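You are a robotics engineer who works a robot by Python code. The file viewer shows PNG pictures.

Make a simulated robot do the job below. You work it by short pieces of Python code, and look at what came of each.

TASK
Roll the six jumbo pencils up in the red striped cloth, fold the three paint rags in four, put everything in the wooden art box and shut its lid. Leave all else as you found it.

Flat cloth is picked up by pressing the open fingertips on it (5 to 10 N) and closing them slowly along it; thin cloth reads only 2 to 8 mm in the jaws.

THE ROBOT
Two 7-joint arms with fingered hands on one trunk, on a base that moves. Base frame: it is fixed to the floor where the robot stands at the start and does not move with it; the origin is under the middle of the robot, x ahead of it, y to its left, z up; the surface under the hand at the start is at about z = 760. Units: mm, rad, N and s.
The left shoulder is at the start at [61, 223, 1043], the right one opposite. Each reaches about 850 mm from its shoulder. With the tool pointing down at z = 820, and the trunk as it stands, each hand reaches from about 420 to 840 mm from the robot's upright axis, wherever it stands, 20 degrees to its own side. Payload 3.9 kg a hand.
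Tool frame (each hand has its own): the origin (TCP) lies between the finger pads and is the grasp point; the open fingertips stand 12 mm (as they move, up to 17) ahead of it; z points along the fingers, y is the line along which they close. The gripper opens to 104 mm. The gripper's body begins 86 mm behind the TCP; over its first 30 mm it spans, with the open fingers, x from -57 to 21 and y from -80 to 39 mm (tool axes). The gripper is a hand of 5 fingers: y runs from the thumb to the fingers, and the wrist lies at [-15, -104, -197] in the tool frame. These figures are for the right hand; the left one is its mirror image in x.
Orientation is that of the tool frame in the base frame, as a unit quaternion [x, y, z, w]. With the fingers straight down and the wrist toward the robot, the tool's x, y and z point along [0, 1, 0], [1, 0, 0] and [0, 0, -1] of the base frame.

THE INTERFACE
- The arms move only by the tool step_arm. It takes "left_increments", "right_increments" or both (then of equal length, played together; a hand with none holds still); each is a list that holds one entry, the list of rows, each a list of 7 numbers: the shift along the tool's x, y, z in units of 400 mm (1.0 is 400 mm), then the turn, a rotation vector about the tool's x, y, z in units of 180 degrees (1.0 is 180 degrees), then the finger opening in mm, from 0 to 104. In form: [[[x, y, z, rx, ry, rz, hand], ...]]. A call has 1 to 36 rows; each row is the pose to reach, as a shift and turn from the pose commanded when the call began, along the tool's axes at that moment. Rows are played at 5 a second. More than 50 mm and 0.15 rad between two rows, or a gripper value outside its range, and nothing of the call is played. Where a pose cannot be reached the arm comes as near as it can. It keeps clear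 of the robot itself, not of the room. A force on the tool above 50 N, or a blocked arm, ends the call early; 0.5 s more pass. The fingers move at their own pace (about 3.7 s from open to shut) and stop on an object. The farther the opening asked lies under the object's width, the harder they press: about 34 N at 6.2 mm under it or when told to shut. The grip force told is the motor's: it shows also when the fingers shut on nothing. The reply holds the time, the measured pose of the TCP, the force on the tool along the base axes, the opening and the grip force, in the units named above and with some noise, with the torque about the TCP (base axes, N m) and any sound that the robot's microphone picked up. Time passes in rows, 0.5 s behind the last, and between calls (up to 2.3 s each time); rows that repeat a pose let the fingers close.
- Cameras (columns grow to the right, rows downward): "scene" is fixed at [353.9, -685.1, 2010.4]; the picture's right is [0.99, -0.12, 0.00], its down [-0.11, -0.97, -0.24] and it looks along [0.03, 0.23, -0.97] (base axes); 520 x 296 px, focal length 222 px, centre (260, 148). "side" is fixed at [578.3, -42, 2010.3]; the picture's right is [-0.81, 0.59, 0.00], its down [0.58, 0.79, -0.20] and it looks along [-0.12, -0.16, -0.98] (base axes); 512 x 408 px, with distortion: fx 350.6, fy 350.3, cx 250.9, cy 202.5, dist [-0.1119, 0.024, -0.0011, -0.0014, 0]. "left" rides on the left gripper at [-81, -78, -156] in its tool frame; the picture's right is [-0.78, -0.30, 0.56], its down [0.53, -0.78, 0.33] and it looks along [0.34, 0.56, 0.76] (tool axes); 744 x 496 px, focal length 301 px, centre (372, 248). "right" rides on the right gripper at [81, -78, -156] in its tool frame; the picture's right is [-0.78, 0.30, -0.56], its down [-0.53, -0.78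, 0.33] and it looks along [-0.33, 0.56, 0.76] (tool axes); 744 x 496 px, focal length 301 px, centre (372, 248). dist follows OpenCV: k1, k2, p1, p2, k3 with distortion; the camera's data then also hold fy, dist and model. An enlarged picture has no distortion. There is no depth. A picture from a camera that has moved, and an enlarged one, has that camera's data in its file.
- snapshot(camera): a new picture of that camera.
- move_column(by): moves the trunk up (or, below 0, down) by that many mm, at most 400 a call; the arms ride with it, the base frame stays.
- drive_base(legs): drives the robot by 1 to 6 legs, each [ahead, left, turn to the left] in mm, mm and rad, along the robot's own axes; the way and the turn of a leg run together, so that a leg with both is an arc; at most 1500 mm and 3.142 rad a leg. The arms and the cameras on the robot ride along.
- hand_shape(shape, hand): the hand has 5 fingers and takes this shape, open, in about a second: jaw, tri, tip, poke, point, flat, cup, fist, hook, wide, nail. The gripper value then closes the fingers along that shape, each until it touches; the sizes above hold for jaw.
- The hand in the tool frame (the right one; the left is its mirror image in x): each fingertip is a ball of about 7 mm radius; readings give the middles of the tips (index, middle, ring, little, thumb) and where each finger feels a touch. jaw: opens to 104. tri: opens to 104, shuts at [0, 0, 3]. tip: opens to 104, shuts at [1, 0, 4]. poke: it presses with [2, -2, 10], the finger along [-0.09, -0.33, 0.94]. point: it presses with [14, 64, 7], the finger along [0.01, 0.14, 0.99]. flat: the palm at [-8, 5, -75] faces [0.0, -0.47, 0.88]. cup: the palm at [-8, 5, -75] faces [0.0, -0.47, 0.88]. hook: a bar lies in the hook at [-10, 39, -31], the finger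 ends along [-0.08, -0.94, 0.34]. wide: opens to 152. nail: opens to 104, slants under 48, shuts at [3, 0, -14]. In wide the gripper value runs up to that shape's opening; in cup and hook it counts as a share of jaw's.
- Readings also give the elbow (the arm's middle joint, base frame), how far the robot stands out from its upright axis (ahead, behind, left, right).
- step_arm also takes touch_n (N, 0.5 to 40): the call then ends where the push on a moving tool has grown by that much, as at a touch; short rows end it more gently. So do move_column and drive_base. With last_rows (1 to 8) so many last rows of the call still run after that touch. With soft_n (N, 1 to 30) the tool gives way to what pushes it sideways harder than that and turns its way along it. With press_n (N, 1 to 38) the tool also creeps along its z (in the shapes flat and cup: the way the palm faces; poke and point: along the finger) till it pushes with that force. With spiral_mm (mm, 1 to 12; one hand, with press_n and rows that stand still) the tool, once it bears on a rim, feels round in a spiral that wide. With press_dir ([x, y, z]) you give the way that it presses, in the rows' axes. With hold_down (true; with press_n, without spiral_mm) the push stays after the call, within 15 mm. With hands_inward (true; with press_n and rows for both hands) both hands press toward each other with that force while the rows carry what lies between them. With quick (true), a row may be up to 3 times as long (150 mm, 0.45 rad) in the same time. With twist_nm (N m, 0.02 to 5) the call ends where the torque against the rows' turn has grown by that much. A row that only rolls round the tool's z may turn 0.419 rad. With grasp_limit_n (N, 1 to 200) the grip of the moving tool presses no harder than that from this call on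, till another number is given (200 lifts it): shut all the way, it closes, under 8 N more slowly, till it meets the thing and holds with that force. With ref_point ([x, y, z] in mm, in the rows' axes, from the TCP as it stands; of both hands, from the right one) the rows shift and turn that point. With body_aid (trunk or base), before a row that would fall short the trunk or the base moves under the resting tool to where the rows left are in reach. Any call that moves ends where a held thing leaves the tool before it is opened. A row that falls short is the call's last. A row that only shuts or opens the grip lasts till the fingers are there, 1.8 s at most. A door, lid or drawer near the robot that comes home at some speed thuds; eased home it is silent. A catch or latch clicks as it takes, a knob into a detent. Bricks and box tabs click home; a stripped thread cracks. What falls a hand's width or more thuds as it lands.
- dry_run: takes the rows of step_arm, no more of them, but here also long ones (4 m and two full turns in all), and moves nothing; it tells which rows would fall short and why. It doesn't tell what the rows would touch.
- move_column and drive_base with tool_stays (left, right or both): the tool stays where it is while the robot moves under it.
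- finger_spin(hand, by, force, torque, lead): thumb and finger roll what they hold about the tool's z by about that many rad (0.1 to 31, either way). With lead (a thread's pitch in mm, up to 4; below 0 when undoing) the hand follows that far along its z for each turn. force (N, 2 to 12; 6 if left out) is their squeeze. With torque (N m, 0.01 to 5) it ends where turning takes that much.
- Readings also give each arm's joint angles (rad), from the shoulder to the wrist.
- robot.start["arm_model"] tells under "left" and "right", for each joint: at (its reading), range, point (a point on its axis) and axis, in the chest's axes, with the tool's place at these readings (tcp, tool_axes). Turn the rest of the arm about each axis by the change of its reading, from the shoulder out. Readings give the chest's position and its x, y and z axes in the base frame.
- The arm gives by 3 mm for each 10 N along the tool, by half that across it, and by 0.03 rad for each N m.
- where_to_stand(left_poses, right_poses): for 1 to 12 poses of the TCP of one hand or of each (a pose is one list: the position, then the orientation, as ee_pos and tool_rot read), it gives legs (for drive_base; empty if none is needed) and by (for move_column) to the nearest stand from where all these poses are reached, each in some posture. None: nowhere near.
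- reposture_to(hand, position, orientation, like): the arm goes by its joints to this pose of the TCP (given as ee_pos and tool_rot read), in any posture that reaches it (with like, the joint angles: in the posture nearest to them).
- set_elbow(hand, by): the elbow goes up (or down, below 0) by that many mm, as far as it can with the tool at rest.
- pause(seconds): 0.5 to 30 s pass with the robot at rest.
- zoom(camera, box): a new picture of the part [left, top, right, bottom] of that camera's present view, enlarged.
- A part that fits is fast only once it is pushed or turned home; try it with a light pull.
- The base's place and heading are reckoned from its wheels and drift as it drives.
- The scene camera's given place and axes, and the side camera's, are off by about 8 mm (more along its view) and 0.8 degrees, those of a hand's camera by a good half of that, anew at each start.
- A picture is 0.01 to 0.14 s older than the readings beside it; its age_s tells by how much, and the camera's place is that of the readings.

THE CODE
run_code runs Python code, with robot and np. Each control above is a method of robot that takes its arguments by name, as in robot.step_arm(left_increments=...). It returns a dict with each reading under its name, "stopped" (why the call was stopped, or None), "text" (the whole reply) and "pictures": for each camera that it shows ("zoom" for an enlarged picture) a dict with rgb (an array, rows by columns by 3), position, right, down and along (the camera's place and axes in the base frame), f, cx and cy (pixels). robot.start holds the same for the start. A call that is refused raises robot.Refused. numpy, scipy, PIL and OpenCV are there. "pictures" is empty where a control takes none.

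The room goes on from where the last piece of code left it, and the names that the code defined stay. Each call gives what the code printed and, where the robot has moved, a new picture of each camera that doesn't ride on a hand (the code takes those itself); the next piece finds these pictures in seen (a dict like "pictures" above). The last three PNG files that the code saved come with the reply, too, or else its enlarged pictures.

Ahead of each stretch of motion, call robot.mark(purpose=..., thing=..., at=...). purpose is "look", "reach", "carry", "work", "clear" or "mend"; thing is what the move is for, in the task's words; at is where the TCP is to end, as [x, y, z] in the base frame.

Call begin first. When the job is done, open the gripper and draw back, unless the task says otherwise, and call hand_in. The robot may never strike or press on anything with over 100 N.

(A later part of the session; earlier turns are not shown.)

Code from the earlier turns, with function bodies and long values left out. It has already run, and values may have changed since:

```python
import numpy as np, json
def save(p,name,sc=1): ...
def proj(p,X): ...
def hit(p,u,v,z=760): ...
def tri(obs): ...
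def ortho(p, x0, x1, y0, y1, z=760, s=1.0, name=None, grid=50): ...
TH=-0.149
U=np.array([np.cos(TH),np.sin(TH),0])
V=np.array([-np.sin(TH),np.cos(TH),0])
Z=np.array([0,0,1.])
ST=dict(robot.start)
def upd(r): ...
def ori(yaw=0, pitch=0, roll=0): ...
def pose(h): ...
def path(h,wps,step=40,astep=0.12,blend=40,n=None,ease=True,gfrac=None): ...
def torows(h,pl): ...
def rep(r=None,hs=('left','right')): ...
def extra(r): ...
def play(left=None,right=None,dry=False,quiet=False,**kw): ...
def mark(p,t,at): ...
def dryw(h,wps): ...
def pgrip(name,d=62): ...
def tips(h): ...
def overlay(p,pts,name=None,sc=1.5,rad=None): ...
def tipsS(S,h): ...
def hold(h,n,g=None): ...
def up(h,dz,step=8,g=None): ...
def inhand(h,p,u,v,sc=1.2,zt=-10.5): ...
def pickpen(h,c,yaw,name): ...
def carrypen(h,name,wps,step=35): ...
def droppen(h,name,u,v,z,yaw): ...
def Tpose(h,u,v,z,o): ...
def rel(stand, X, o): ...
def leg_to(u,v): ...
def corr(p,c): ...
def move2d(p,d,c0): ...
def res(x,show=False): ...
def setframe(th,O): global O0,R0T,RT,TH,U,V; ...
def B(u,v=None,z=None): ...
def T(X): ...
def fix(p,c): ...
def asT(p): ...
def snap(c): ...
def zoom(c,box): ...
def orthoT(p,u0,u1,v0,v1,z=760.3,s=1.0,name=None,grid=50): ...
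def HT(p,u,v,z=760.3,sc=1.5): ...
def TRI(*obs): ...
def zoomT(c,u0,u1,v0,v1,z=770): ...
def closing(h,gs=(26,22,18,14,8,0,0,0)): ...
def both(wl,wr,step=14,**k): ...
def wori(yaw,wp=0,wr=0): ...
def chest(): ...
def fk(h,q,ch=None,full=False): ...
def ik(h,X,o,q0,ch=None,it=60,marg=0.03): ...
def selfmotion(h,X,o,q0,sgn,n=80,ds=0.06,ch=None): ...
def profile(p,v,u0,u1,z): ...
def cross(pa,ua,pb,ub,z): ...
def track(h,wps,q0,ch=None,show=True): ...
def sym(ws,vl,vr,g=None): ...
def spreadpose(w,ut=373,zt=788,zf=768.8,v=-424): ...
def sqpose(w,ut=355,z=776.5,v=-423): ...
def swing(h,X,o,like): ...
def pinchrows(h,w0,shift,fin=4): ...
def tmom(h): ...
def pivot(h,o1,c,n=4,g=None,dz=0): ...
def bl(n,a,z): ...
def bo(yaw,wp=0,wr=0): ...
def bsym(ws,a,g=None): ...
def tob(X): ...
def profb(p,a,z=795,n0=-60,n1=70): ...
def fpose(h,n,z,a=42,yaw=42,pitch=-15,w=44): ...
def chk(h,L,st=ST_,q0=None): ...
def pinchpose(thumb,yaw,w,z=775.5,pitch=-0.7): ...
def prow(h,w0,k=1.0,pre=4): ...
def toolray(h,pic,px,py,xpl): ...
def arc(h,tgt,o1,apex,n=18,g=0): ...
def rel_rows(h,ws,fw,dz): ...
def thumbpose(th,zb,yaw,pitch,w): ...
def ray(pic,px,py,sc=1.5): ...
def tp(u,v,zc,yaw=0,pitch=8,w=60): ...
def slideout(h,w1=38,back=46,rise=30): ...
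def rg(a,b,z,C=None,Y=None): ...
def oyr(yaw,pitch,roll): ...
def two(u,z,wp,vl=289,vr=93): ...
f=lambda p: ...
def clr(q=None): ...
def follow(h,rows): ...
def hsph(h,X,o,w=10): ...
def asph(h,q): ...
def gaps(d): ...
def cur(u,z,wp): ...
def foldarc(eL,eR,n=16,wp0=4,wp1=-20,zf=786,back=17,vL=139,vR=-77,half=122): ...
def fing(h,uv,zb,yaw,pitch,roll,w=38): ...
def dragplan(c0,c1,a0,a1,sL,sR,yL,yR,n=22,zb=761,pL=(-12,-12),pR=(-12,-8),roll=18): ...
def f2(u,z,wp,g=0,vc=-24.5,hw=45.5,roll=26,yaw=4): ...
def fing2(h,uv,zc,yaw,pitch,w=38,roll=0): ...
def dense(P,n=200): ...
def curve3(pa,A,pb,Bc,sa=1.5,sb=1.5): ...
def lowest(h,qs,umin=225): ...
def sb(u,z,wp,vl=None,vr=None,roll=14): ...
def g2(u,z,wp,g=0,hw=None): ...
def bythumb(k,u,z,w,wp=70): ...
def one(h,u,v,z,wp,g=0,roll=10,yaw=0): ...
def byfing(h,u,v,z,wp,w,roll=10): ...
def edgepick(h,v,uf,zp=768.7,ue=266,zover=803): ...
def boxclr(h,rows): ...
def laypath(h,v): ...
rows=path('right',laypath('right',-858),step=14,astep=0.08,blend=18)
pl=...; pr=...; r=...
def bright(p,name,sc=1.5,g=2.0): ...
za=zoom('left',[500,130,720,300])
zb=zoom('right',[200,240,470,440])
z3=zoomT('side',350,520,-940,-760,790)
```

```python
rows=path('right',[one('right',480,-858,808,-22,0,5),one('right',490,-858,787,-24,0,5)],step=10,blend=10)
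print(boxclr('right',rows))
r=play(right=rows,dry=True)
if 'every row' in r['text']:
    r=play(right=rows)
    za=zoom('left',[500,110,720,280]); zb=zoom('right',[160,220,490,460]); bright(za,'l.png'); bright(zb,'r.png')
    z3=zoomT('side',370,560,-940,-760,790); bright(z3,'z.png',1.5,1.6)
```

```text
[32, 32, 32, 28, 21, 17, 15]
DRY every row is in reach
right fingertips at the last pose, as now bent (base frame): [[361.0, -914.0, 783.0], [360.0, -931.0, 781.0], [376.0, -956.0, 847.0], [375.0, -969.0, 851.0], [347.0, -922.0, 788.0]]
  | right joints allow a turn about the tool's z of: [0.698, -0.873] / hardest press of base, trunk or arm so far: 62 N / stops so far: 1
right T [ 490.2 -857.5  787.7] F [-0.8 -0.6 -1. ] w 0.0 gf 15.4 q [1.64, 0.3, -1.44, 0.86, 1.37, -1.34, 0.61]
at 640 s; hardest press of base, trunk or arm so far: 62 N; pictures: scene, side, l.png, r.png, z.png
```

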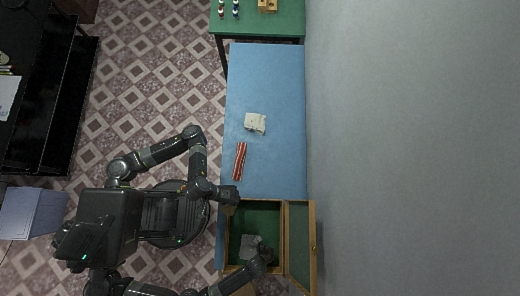

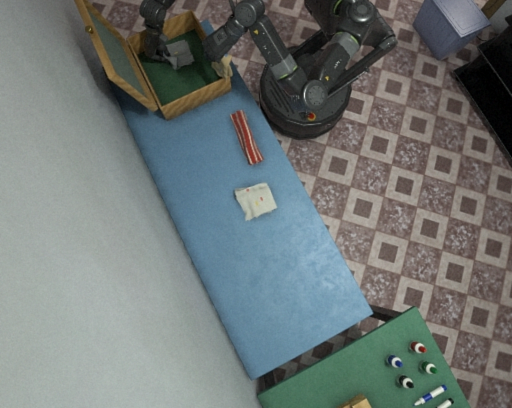

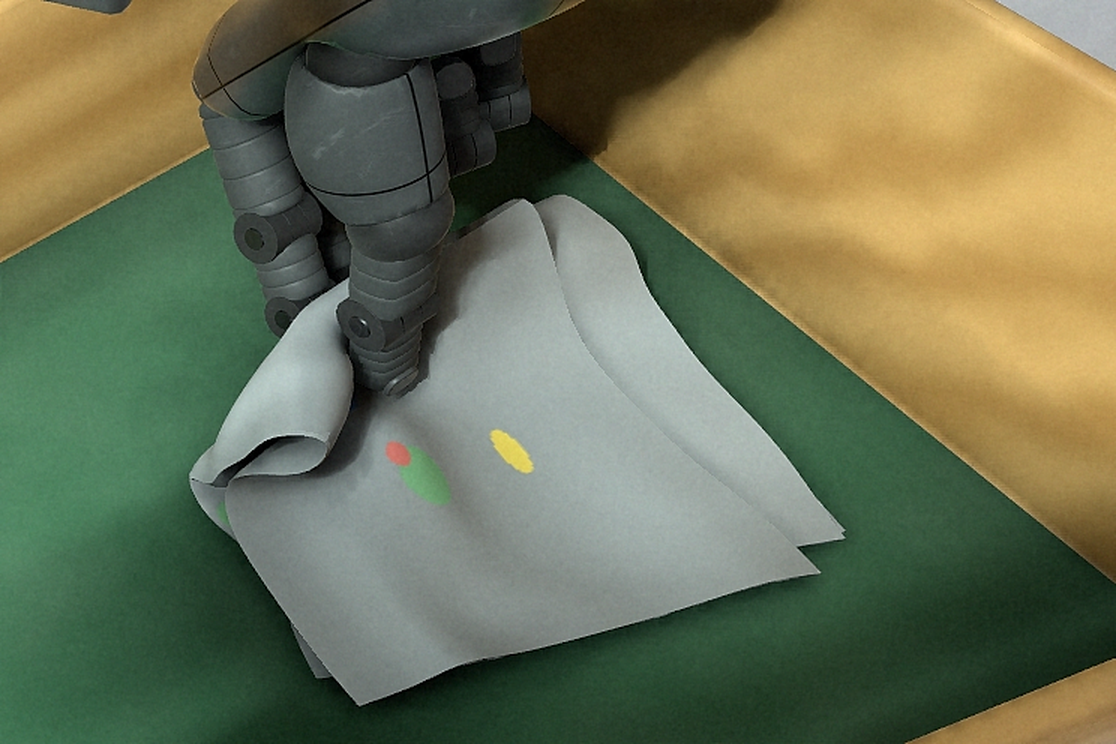

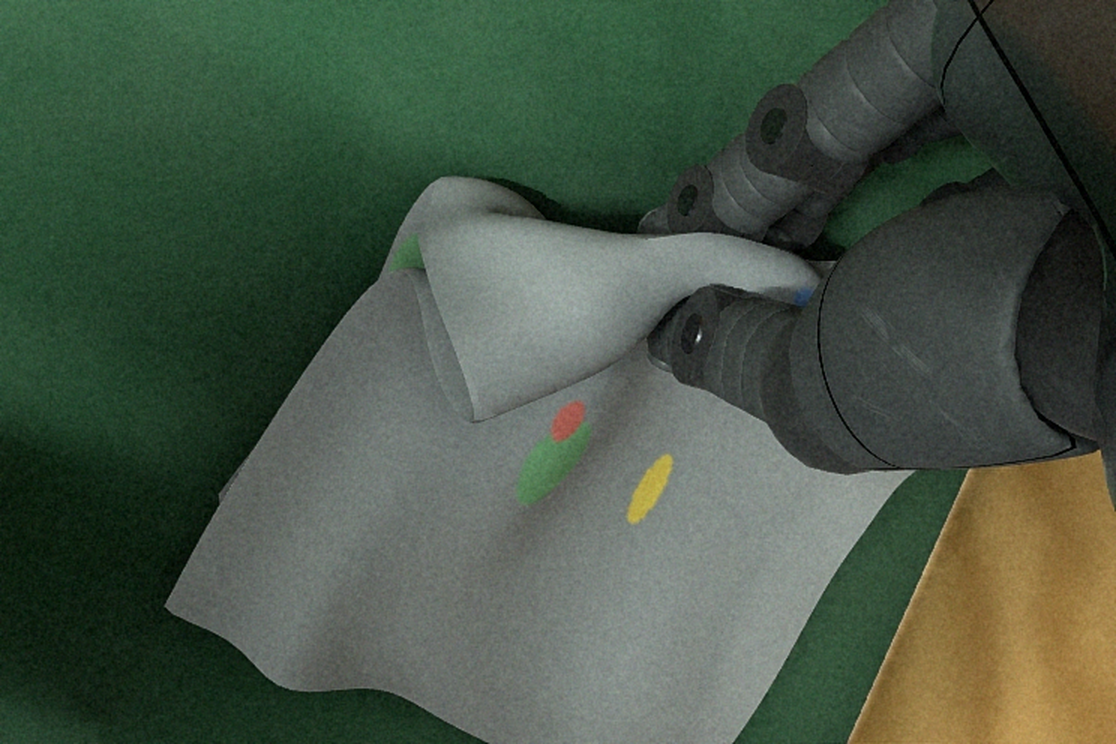

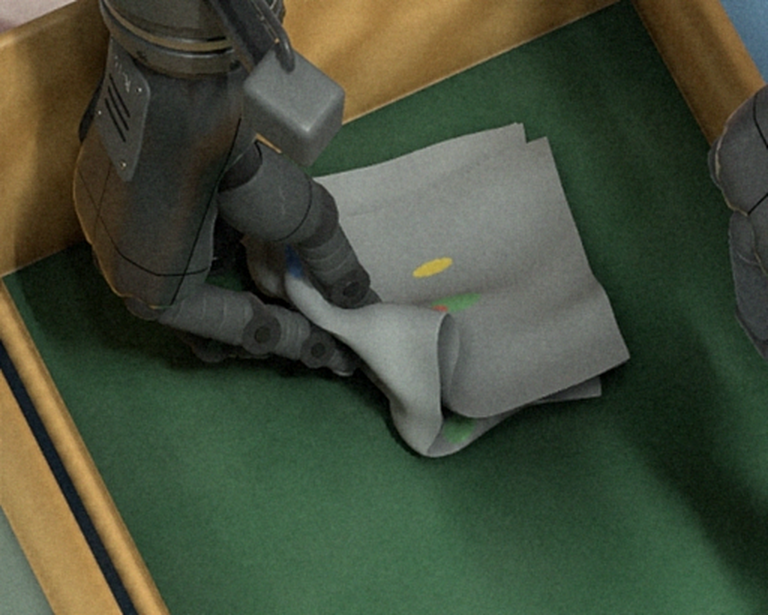

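```python
ws=[6,11.5,17,22.5,28,33.5,39,42]; fw=[3,7,11,15,19,22,25,27]; wp=np.linspace(-23,-12,8); zz=[787.5,787.5,787,787,787,787,787,787]
rows=[one('right',490+f,-858,z,p_,w,5) for w,f,p_,z in zip(ws,fw,wp,zz)]
print(boxclr('right',rows),[T(X+o.apply([0,w/2+8,4])).round().tolist() for X,o,w in rows[::3]])
r=play(right=rows,dry=True)
if 'every row' in r['text']:
    mark('clear','grey paint rag',rows[-1][0])
    r=play(right=rows)
    za=zoom('left',[500,100,720,270]); zb=zoom('right',[160,220,490,460]); bright(za,'l.png'); bright(zb,'r.png')
    z3=zoomT('side',370,560,-940,-760,790); bright(z3,'z.png',1.5,1.6)
```

```text
[13, 11, 9, 3, -2, -7, -12, -14] [[502.0, -858.0, 780.0], [522.0, -858.0, 777.0], [541.0, -858.0, 777.0]]
DRY every row is in reach
right fingertips at the last pose, as now bent (base frame): [[388.0, -918.0, 783.0], [387.0, -935.0, 781.0], [389.0, -959.0, 849.0], [387.0, -971.0, 854.0], [374.0, -926.0, 785.0]]
  | right joints allow a turn about the tool's z of: [0.873, -0.873] / hardest press of base, trunk or arm so far: 62 N / stops so far: 1
right T [ 516.6 -858.4  786.4] F [-0.6 -0.8 -0.8] w 41.6 gf 0.1 q [1.62, 0.36, -1.46, 1.0, 1.22, -1.18, 0.73]
at 642 s; hardest press of base, trunk or arm so far: 62 N; pictures: scene, side, l.png, r.png, z.png
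```

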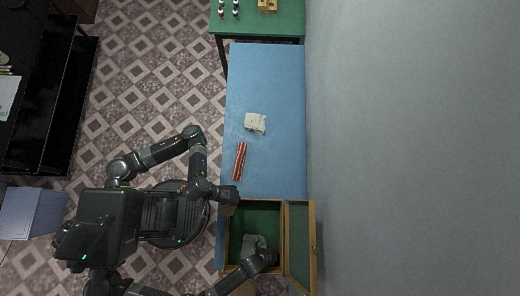

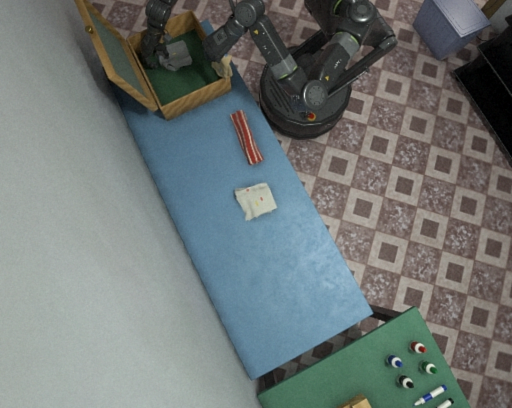

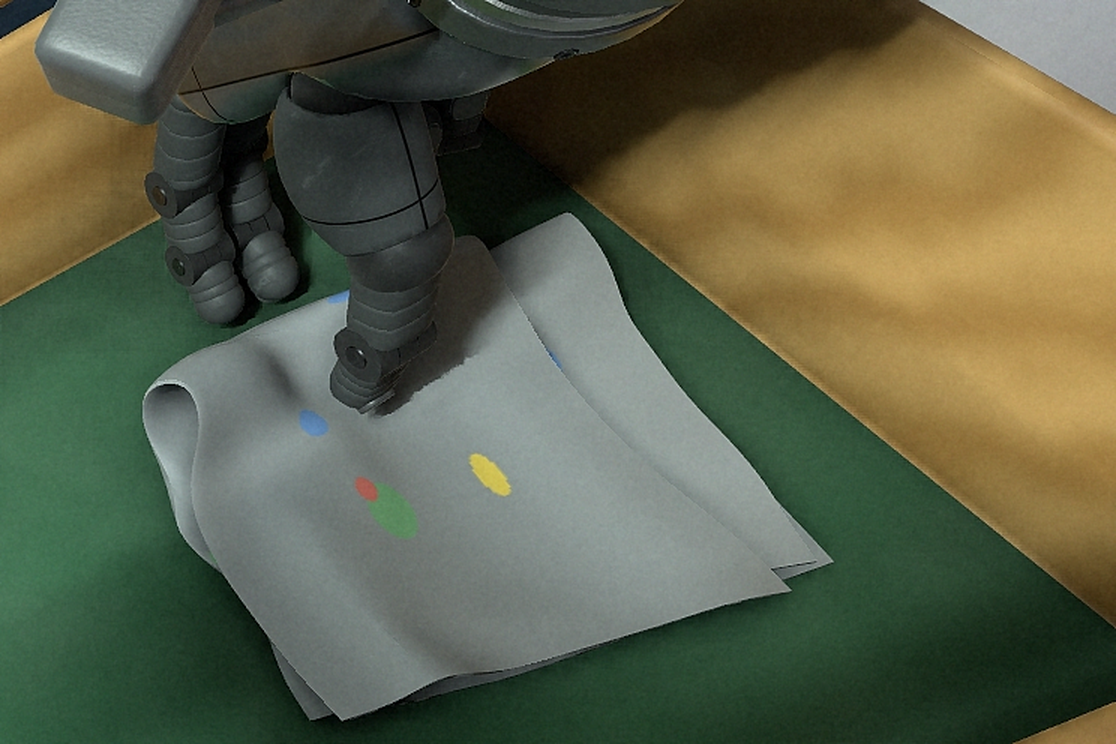

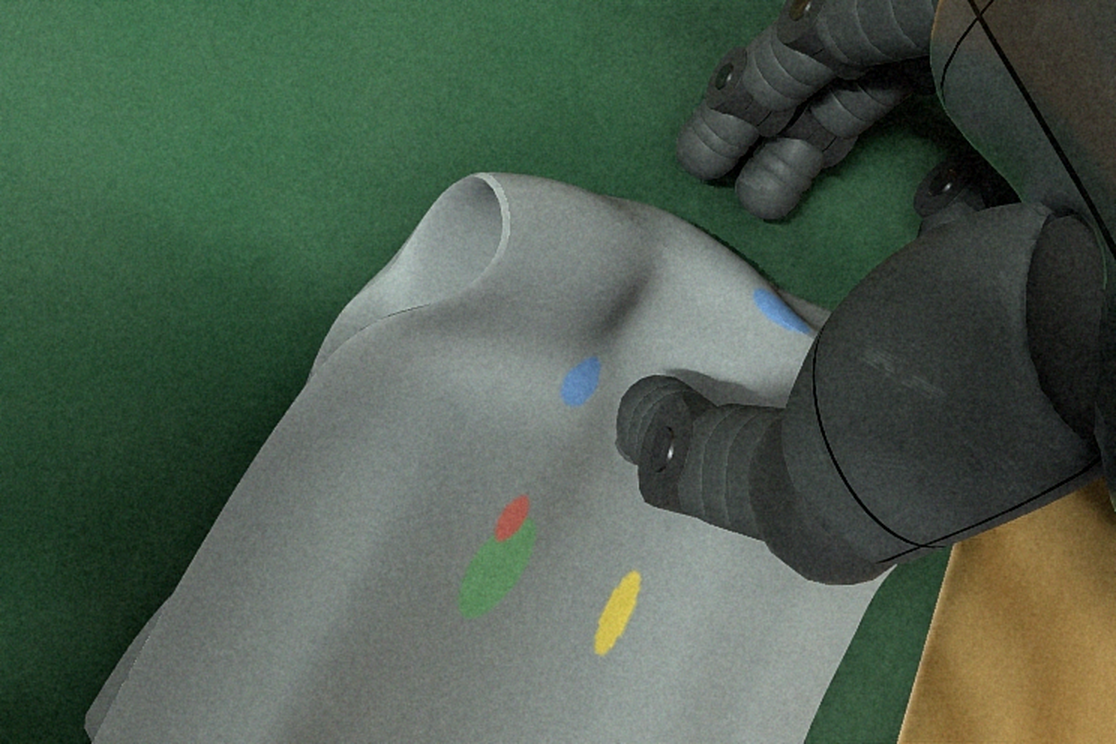

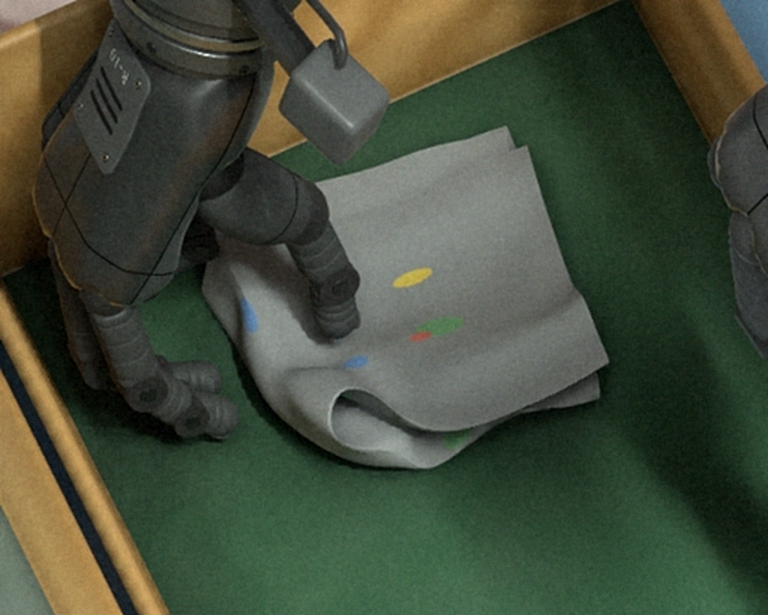

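```python
p,o=pose('right')
wr=[(p+Z*45-U*4,o,42),one('right',490,-868,905,-8,42,8),one('right',420,-935,985,0,42,18)]
R_=path('right',wr,step=26,blend=30)
L_=path('left',laypath('left',-714),step=14,astep=0.08,blend=18)
L_=hold('left',3,0)+L_
n=len(L_); R_=R_+[R_[-1]]*(n-len(R_)); d=dict(left=L_,right=R_)
print(n,gaps(d),boxclr('right',R_)[:8],boxclr('left',L_))
r=play(**d,dry=True)
if 'every row' in r['text'] and min(gaps(d))>15:
    mark('carry','beige paint rag',B(488,-714,790))
    r=play(**d)
    za=zoom('left',[270,220,570,440]); bright(za,'l.png',1.5,1.7); pr=snap('right'); bright(pr,'r.png',1.5,1.7)
    z3=zoomT('scene',340,580,-950,-630,790); bright(z3,'z.png',1.5,1.6)
```

```text
22 [140, 134, 131, 126, 119, 122, 103, 88, 79, 79, 85, 91, 96, 102, 108, 114, 121, 125, 120, 115, 112, 111] [-13, -10, 0, 18, 32, 48, 65, 70] [116, 116, 116, 112, 105, 99, 95, 91, 85, 81, 74, 67, 59, 53, 53, 48, 41, 36, 31, 27, 26, 25]
DRY every row is in reach
left fingertips at the last pose, as now bent (base frame): [[350.0, -786.0, 827.0], [352.0, -765.0, 825.0], [369.0, -748.0, 892.0], [371.0, -736.0, 896.0], [337.0, -775.0, 831.0]]
right fingertips at the last pose, as now bent (base frame): [[306.0, -984.0, 984.0], [304.0, -1001.0, 978.0], [264.0, -1029.0, 1030.0], [261.0, -1041.0, 1032.0], [249.0, -984.0, 981.0]]
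  | left joints allow a turn about the tool's z of: [1.222, -0.873] / right joints allow a turn about the tool's z of: [2.269, -2.094] / hardest press of base, trunk or arm so far: 62 N / stops so far: 1
left T [ 460.2 -714.7  830.8] F [ 0.4 -0.4 -0.1] w 0.0 gf 15.0 q [1.52, 0.15, -1.09, 1.06, 0.97, -1.56, 0.82]
right T [ 419.1 -936.   984.7] F [-0.3 -1.3 -0.2] w 42.8 gf 0.1 q [1.79, 0.91, -1.24, 1.71, 1.35, -1.27, 0.92]
at 648 s; hardest press of base, trunk or arm so far: 62 N; pictures: scene, side, l.png, r.png, z.png
```

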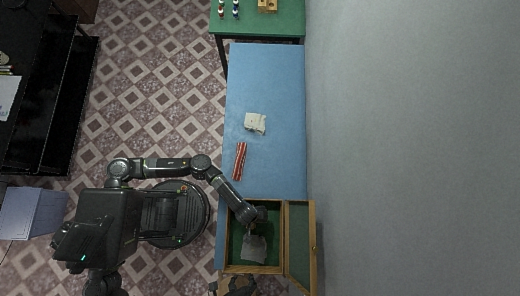

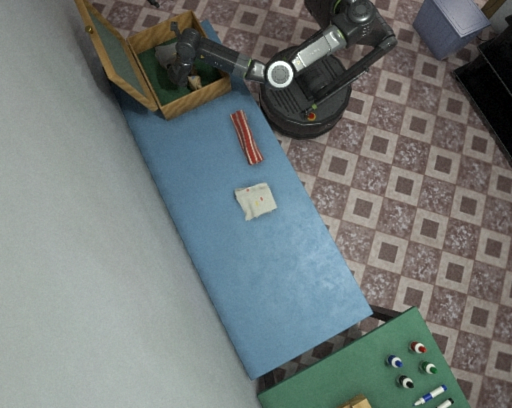

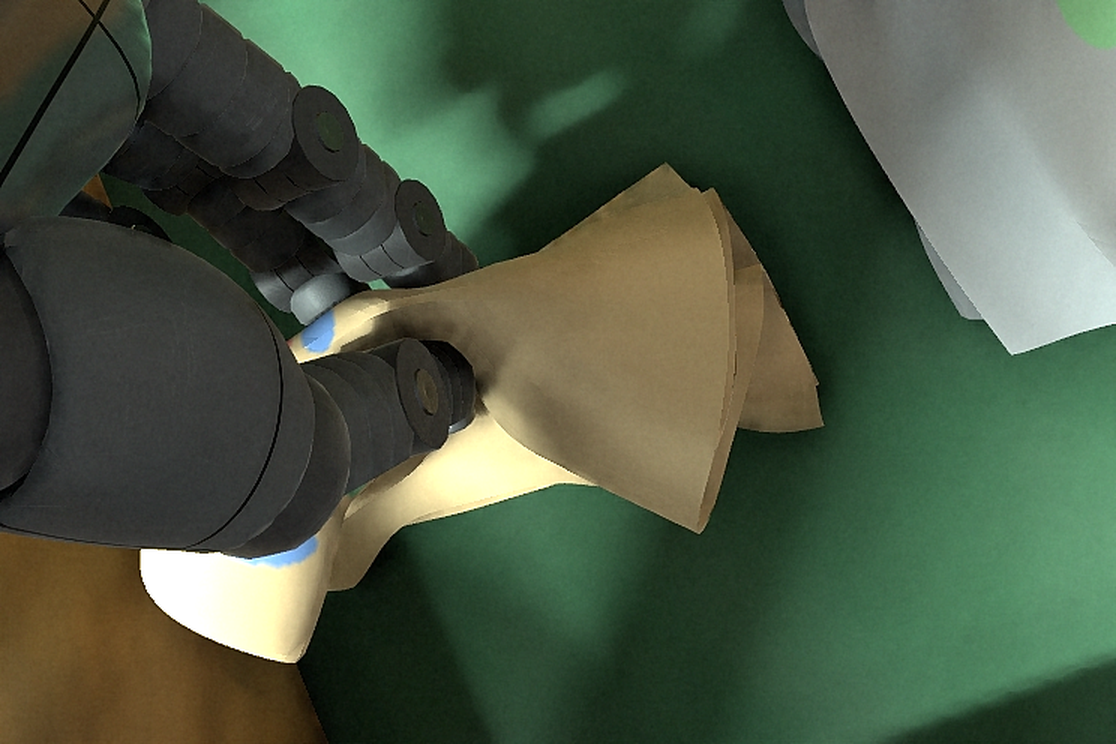

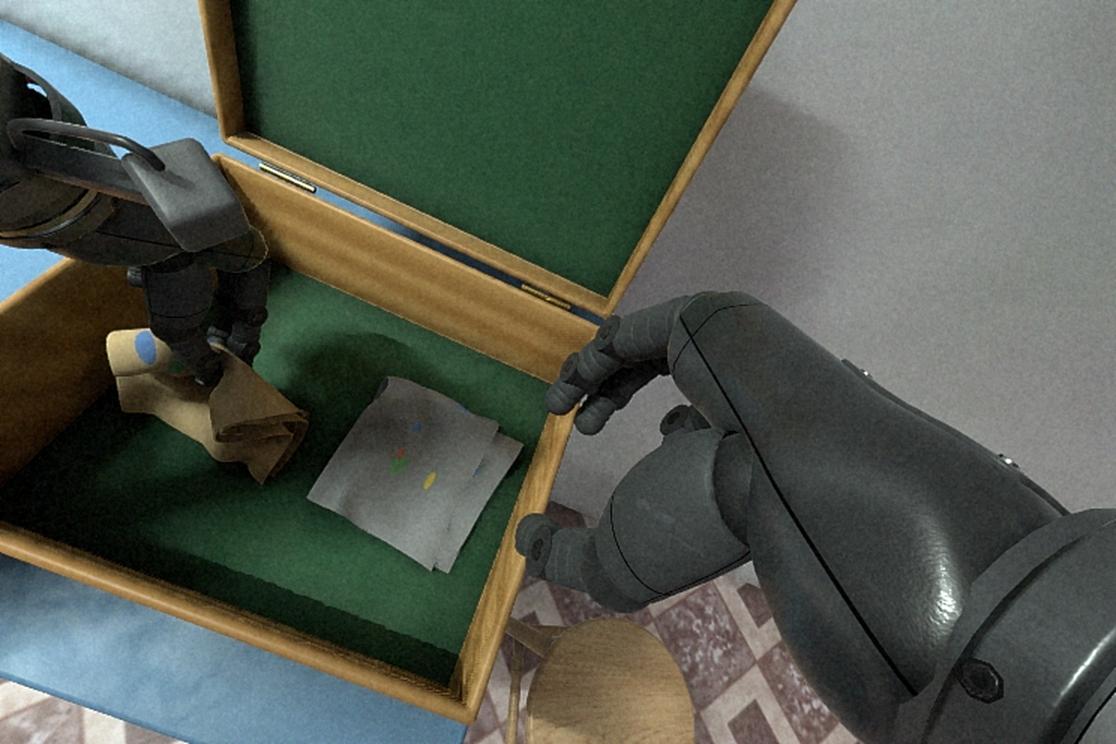

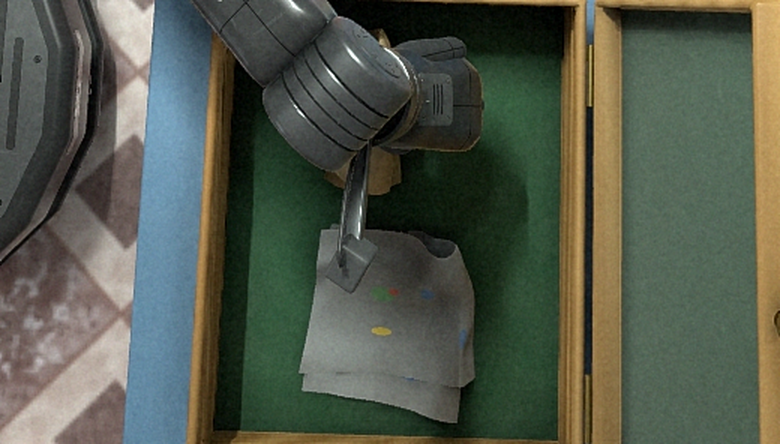

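```python
zb=zoom('right',[50,200,240,335]); bright(zb,'r.png',1.5,1.8)
z3=zoomT('side',370,520,-790,-640,790); bright(z3,'z.png',1.5,1.4)
pl=snap('left')
print(TRI((za,823,427,1.5),(pr,263,485,1.5)),TRI((za,700,533,1.5),(pr,217,440,1.5)))
```

```text
(array([ 403.8, -763.1,  763.9]), [0.727048105717251, 0.7270481057171262]) (array([ 408.4, -744.1,  827.4]), [1.5281227846960321, 1.5281227846959933])
at 648 s; hardest press of base, trunk or arm so far: 62 N; pictures: r.png, z.png
```

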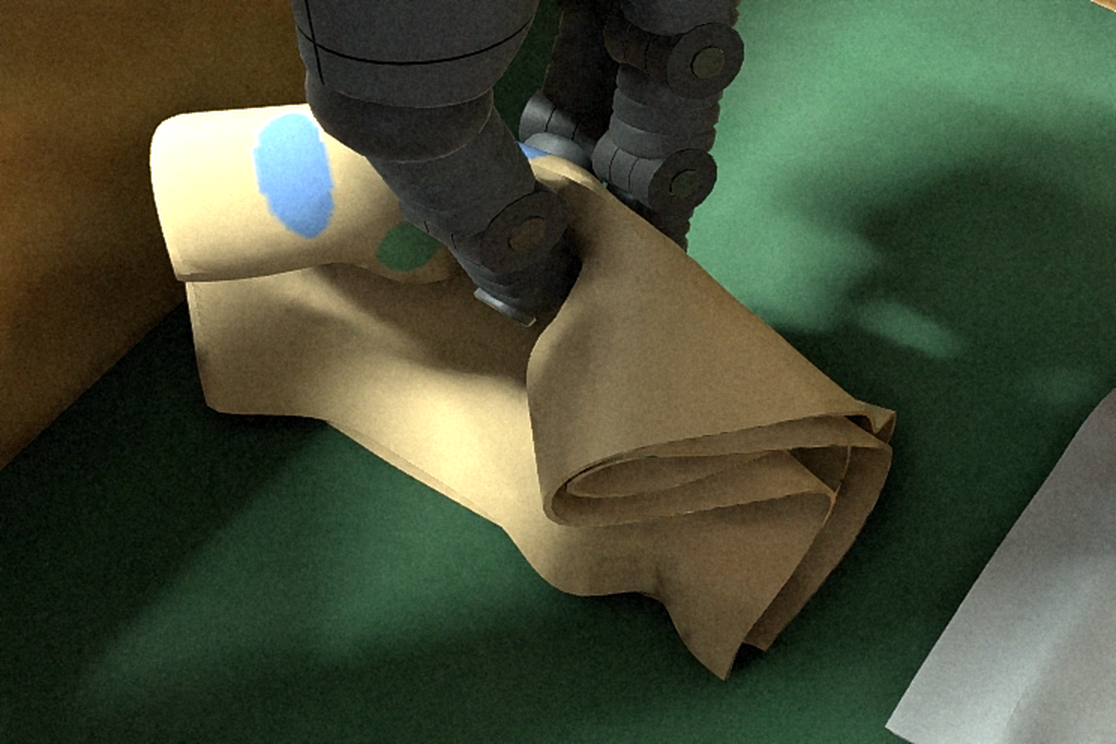

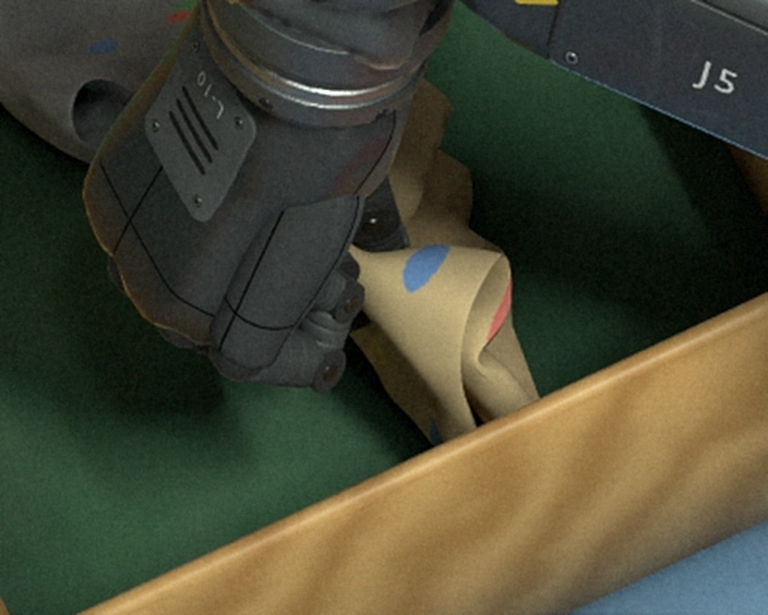

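```python
rows=path('left',[one('left',481,-714,808,-22,0,5),one('left',490,-714,787,-24,0,5)],step=10,blend=10)
ws=[6,11.5,17,22.5,28,33.5,39,42]; fw=[3,7,11,15,19,22,25,27]; wp=np.linspace(-23,-12,8)
rel_=[one('left',490+f,-714,787,p_,w,5) for w,f,p_ in zip(ws,fw,wp)]
r=play(left=rows+rel_,dry=True)
if 'every row' in r['text']:
    r=play(left=rows)
    zb=zoom('right',[70,180,260,315]); bright(zb,'z.png',1.5,1.8)
    mark('clear','beige paint rag',rel_[-1][0])
    r=play(left=rel_)
    za=zoom('left',[250,200,610,470]); bright(za,'l.png',1.5,1.4); zb=zoom('right',[70,180,260,315]); bright(zb,'r.png',1.5,1.8)
```

```text
DRY every row is in reach
left fingertips at the last pose, as now bent (base frame): [[406.0, -793.0, 783.0], [409.0, -773.0, 782.0], [418.0, -755.0, 849.0], [420.0, -742.0, 853.0], [393.0, -782.0, 786.0]]
  | left joints allow a turn about the tool's z of: [0.698, -0.349] / hardest press of base, trunk or arm so far: 62 N / stops so far: 1
left T [ 490.  -714.1  788.1] F [ 0.8 -0.7  0.4] w 0.0 gf 14.7 q [1.54, -0.01, -1.08, 0.63, 1.0, -1.44, 0.6]
  | left joints allow a turn about the tool's z of: [0.873, -0.698] / hardest press of base, trunk or arm so far: 62 N / stops so far: 1
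left T [ 516.  -712.9  785.9] F [ 0.4 -0.3 -0.3] w 42.2 gf 0.0 q [1.51, 0.08, -1.17, 0.83, 0.91, -1.3, 0.74]
at 651 s; hardest press of base, trunk or arm so far: 62 N; pictures: scene, side, z.png, l.png, r.png
```

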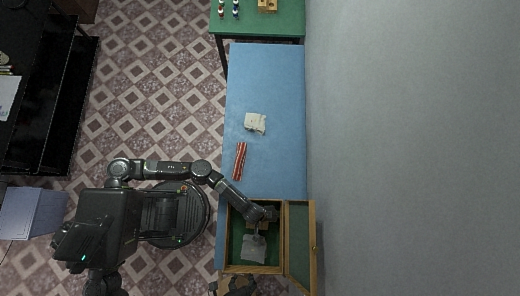

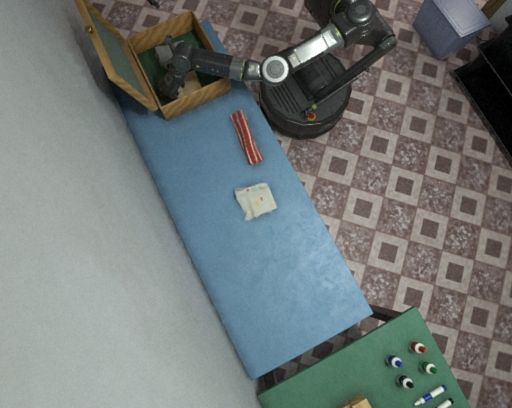

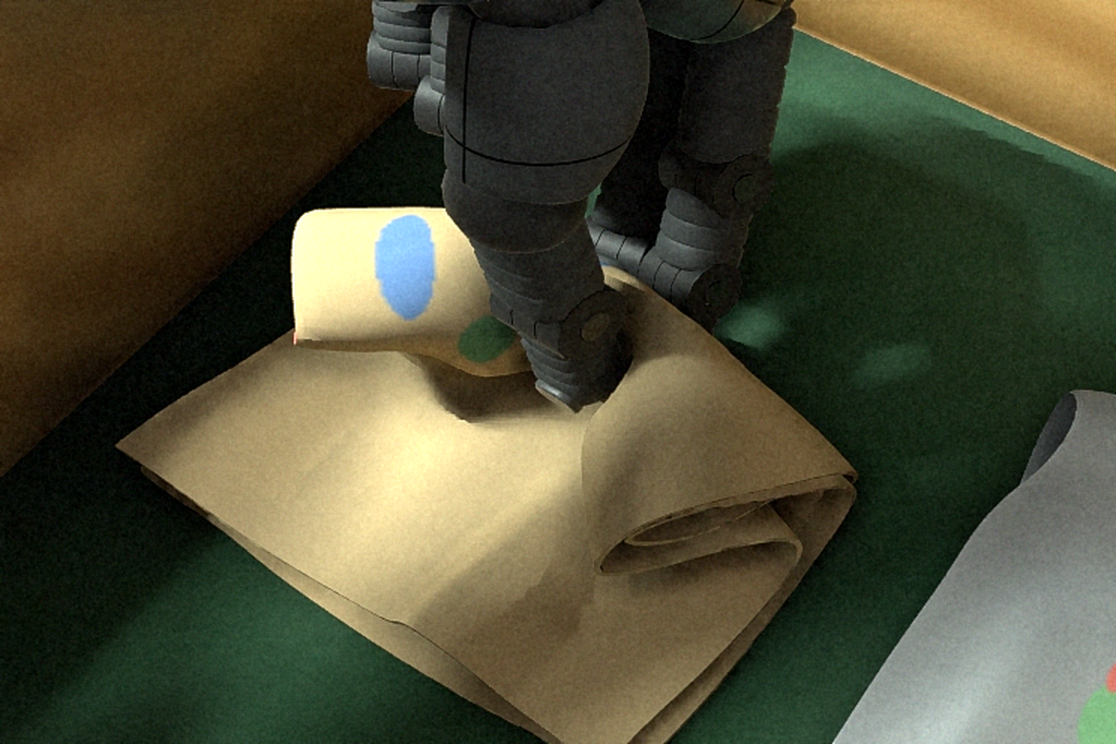

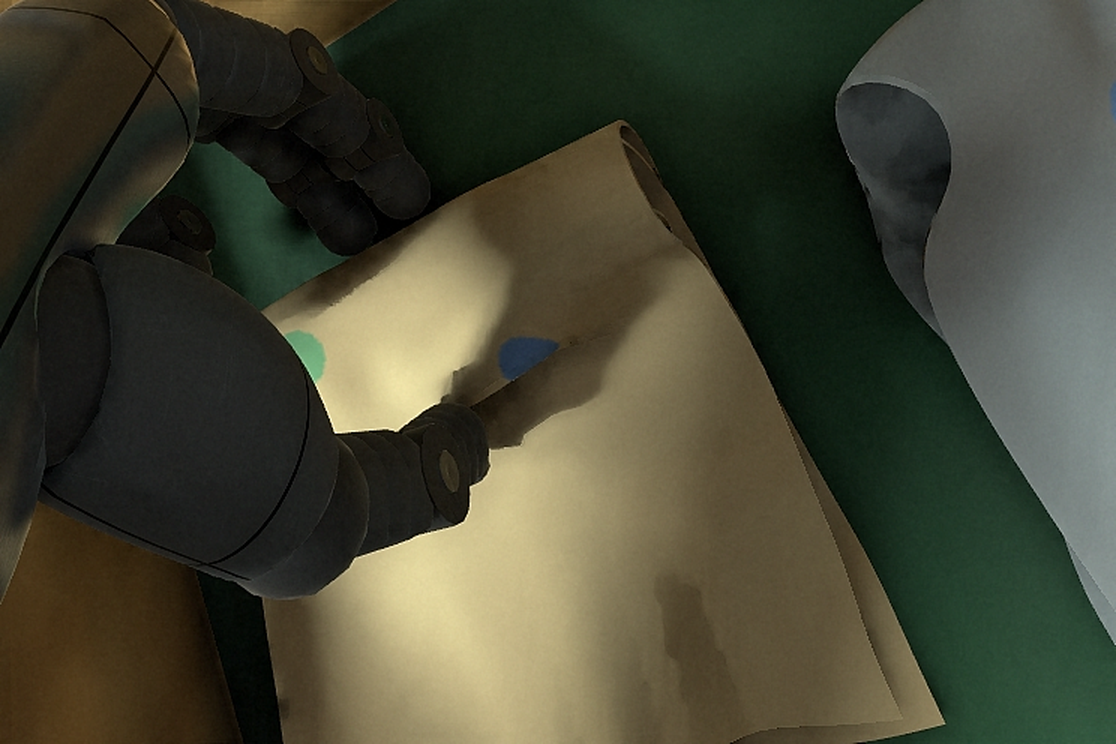

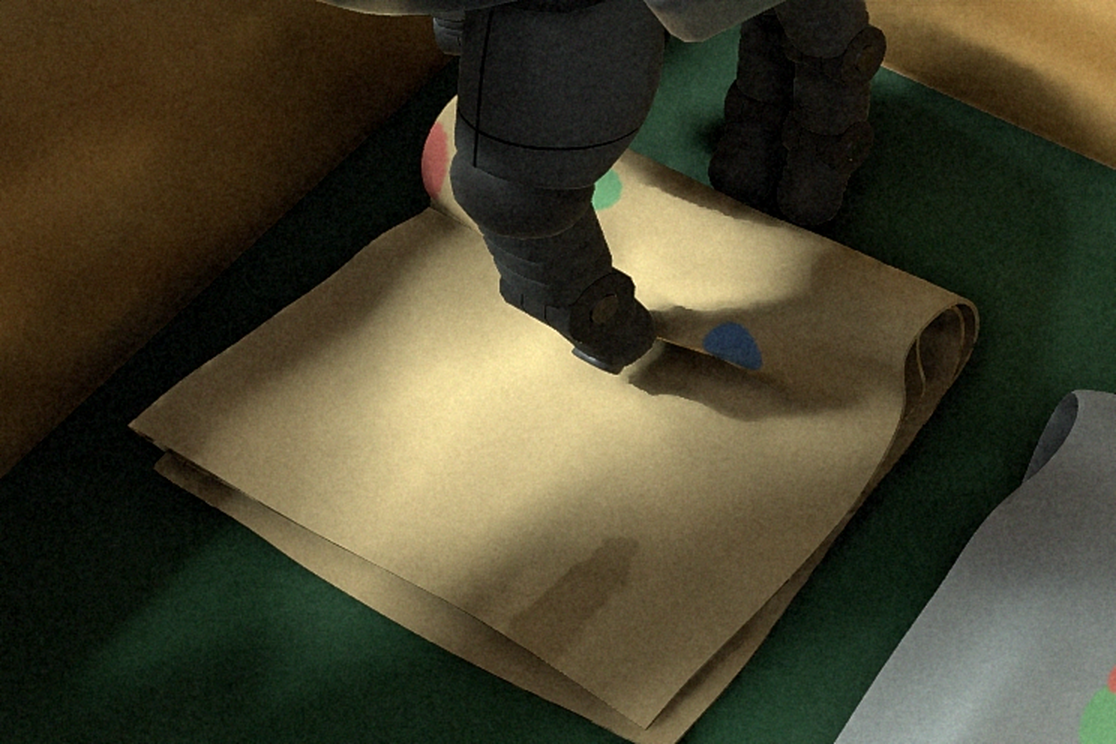

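```python
p,o=pose('left')
wl=[(p+Z*45-U*4,o,42),one('left',495,-712,905,-10,40,10),one('left',480,-690,960,-10,38,20)]
wr=[one('right',400,-890,970,-8,38,20)]
d=both(wl,wr,step=26,blend=30); print(gaps(d),boxclr('left',d['left']))
r=play(**d,dry=True)
if 'every row' in r['text'] and min(gaps(d))>15:
    mark('clear','beige paint rag',d['left'][-1][0])
    r=play(**d)
    pl=snap('left'); pr=snap('right'); bright(pl,'l.png',1.5,1.5); bright(pr,'r.png',1.5,1.5)
```

```text
[110, 104, 106, 111, 118, 116, 116, 120, 123] [-12, -10, 0, 18, 30, 41, 53, 62, 66]
DRY every row is in reach
left fingertips at the last pose, as now bent (base frame): [[399.0, -769.0, 955.0], [400.0, -752.0, 949.0], [381.0, -713.0, 1004.0], [381.0, -700.0, 1007.0], [344.0, -752.0, 962.0]]
right fingertips at the last pose, as now bent (base frame): [[293.0, -936.0, 965.0], [290.0, -952.0, 959.0], [258.0, -983.0, 1015.0], [255.0, -996.0, 1017.0], [236.0, -936.0, 971.0]]
  | left joints allow a turn about the tool's z of: [1.396, -1.222] / right joints allow a turn about the tool's z of: [2.094, -2.094] / hardest press of base, trunk or arm so far: 62 N / stops so far: 1
left T [ 479.9 -690.2  960.4] F [-0.1 -0.9  0.1] w 36.1 gf 0.0 q [1.62, 0.3, -0.94, 1.22, 1.08, -1.52, 0.9]
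right T [ 400.2 -889.6  969.7] F [-1.  -1.3 -0.4] w 35.9 gf 0.0 q [1.79, 0.8, -1.25, 1.69, 1.42, -1.36, 1.03]
at 654 s; hardest press of base, trunk or arm so far: 62 N; pictures: scene, side, l.png, r.png
```

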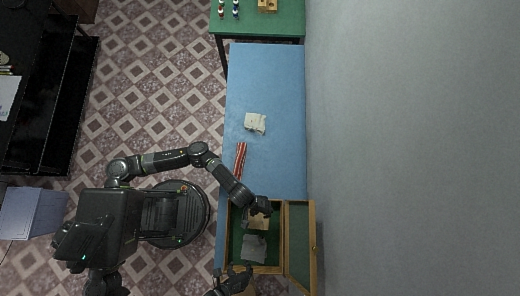

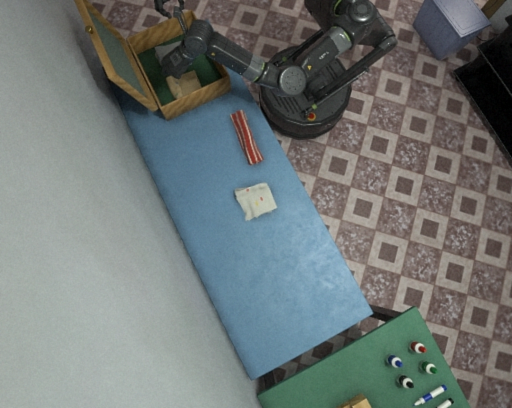

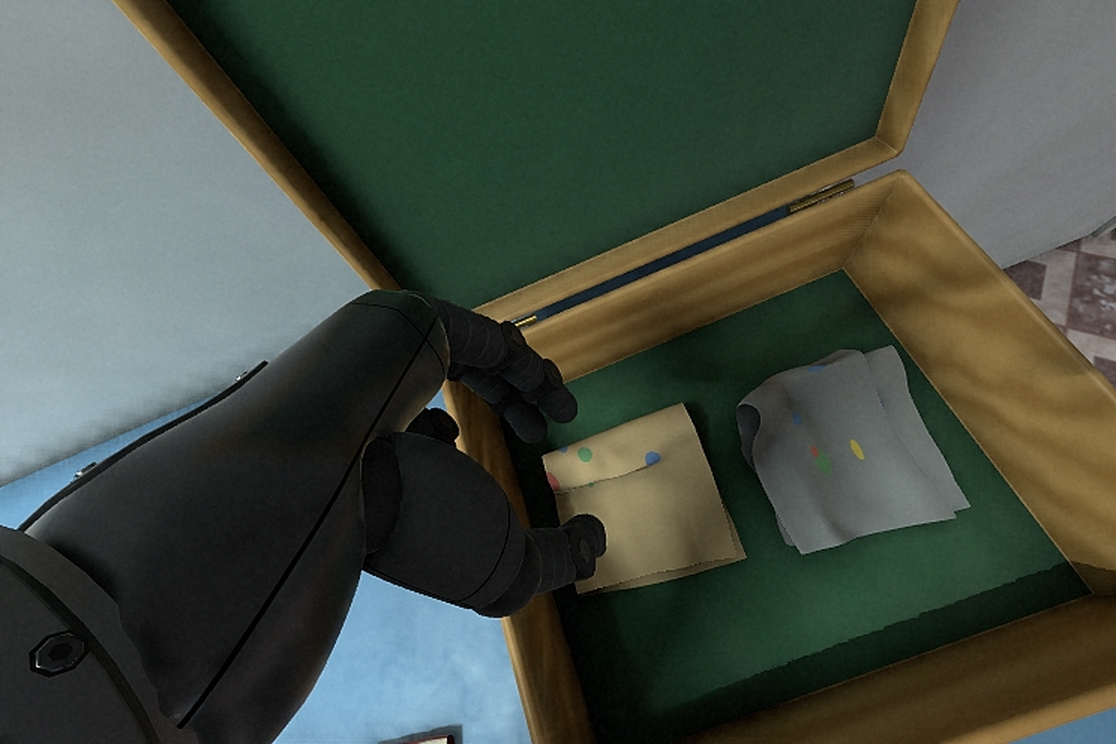

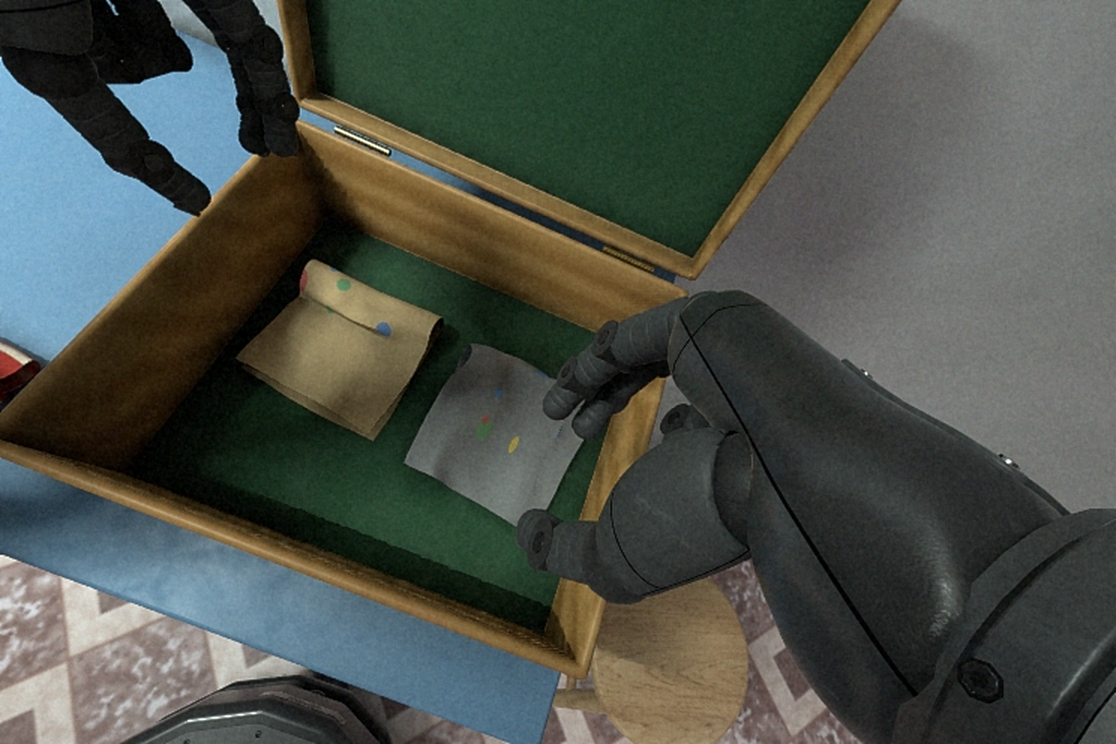

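```python
for nm,a,b in[('beige FL top',(543,456),(310,260)),('beige FR',(684,402),(442,318)),('beige NR',(746,558),(374,440)),('beige NL',(577,594),(236,357)),('beige green',(585,454),(343,285)),('grey FL top',(745,403),(473,344)),('grey NL',(802,554),(404,461)),('grey yellow',(856,449),(513,444))]:
    print(nm,TRI((pl,*a,1.5),(pr,*b,1.5))[0].round())
mark('mend','cream paint rag',B(470,-60,960))
r=upd(robot.drive_base(legs=[leg_to(-190,-100)])); rep(r,('left','right')); extra(r)
x,y,th=ST['robot x, y, heading']; print(T(np.array([x,y,0])),th-TH)
pl=snap('left'); pr=snap('right'); save(pl,'l.png',1.5); save(pr,'r.png',1.5)
```

```text
beige FL top [ 528. -659.  800.]
beige FR [ 529. -776.  792.]
beige NR [ 414. -770.  770.]
beige NL [ 431. -648.  782.]
beige green [ 520. -690.  794.]
grey FL top [ 508. -812.  808.]
grey NL [ 405. -802.  786.]
grey yellow [ 453. -875.  774.]
left T [465.8 -41.4 960.6] F [-0.1 -1.   0.2] w 36.1 gf 0.1 q [1.62, 0.3, -0.94, 1.22, 1.08, -1.52, 0.9]
right T [ 385.  -241.2  969.8] F [-0.8 -1.4 -0.5] w 37.0 gf 0.1 q [1.79, 0.8, -1.25, 1.69, 1.42, -1.36, 1.03]
  | hardest press of base, trunk or arm so far: 62 N / stops so far: 1
[-189.7  -85.5    0. ] 0.004911446118700369
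at 657 s; hardest press of base, trunk or arm so far: 62 N; pictures: scene, side, l.png, r.png
```

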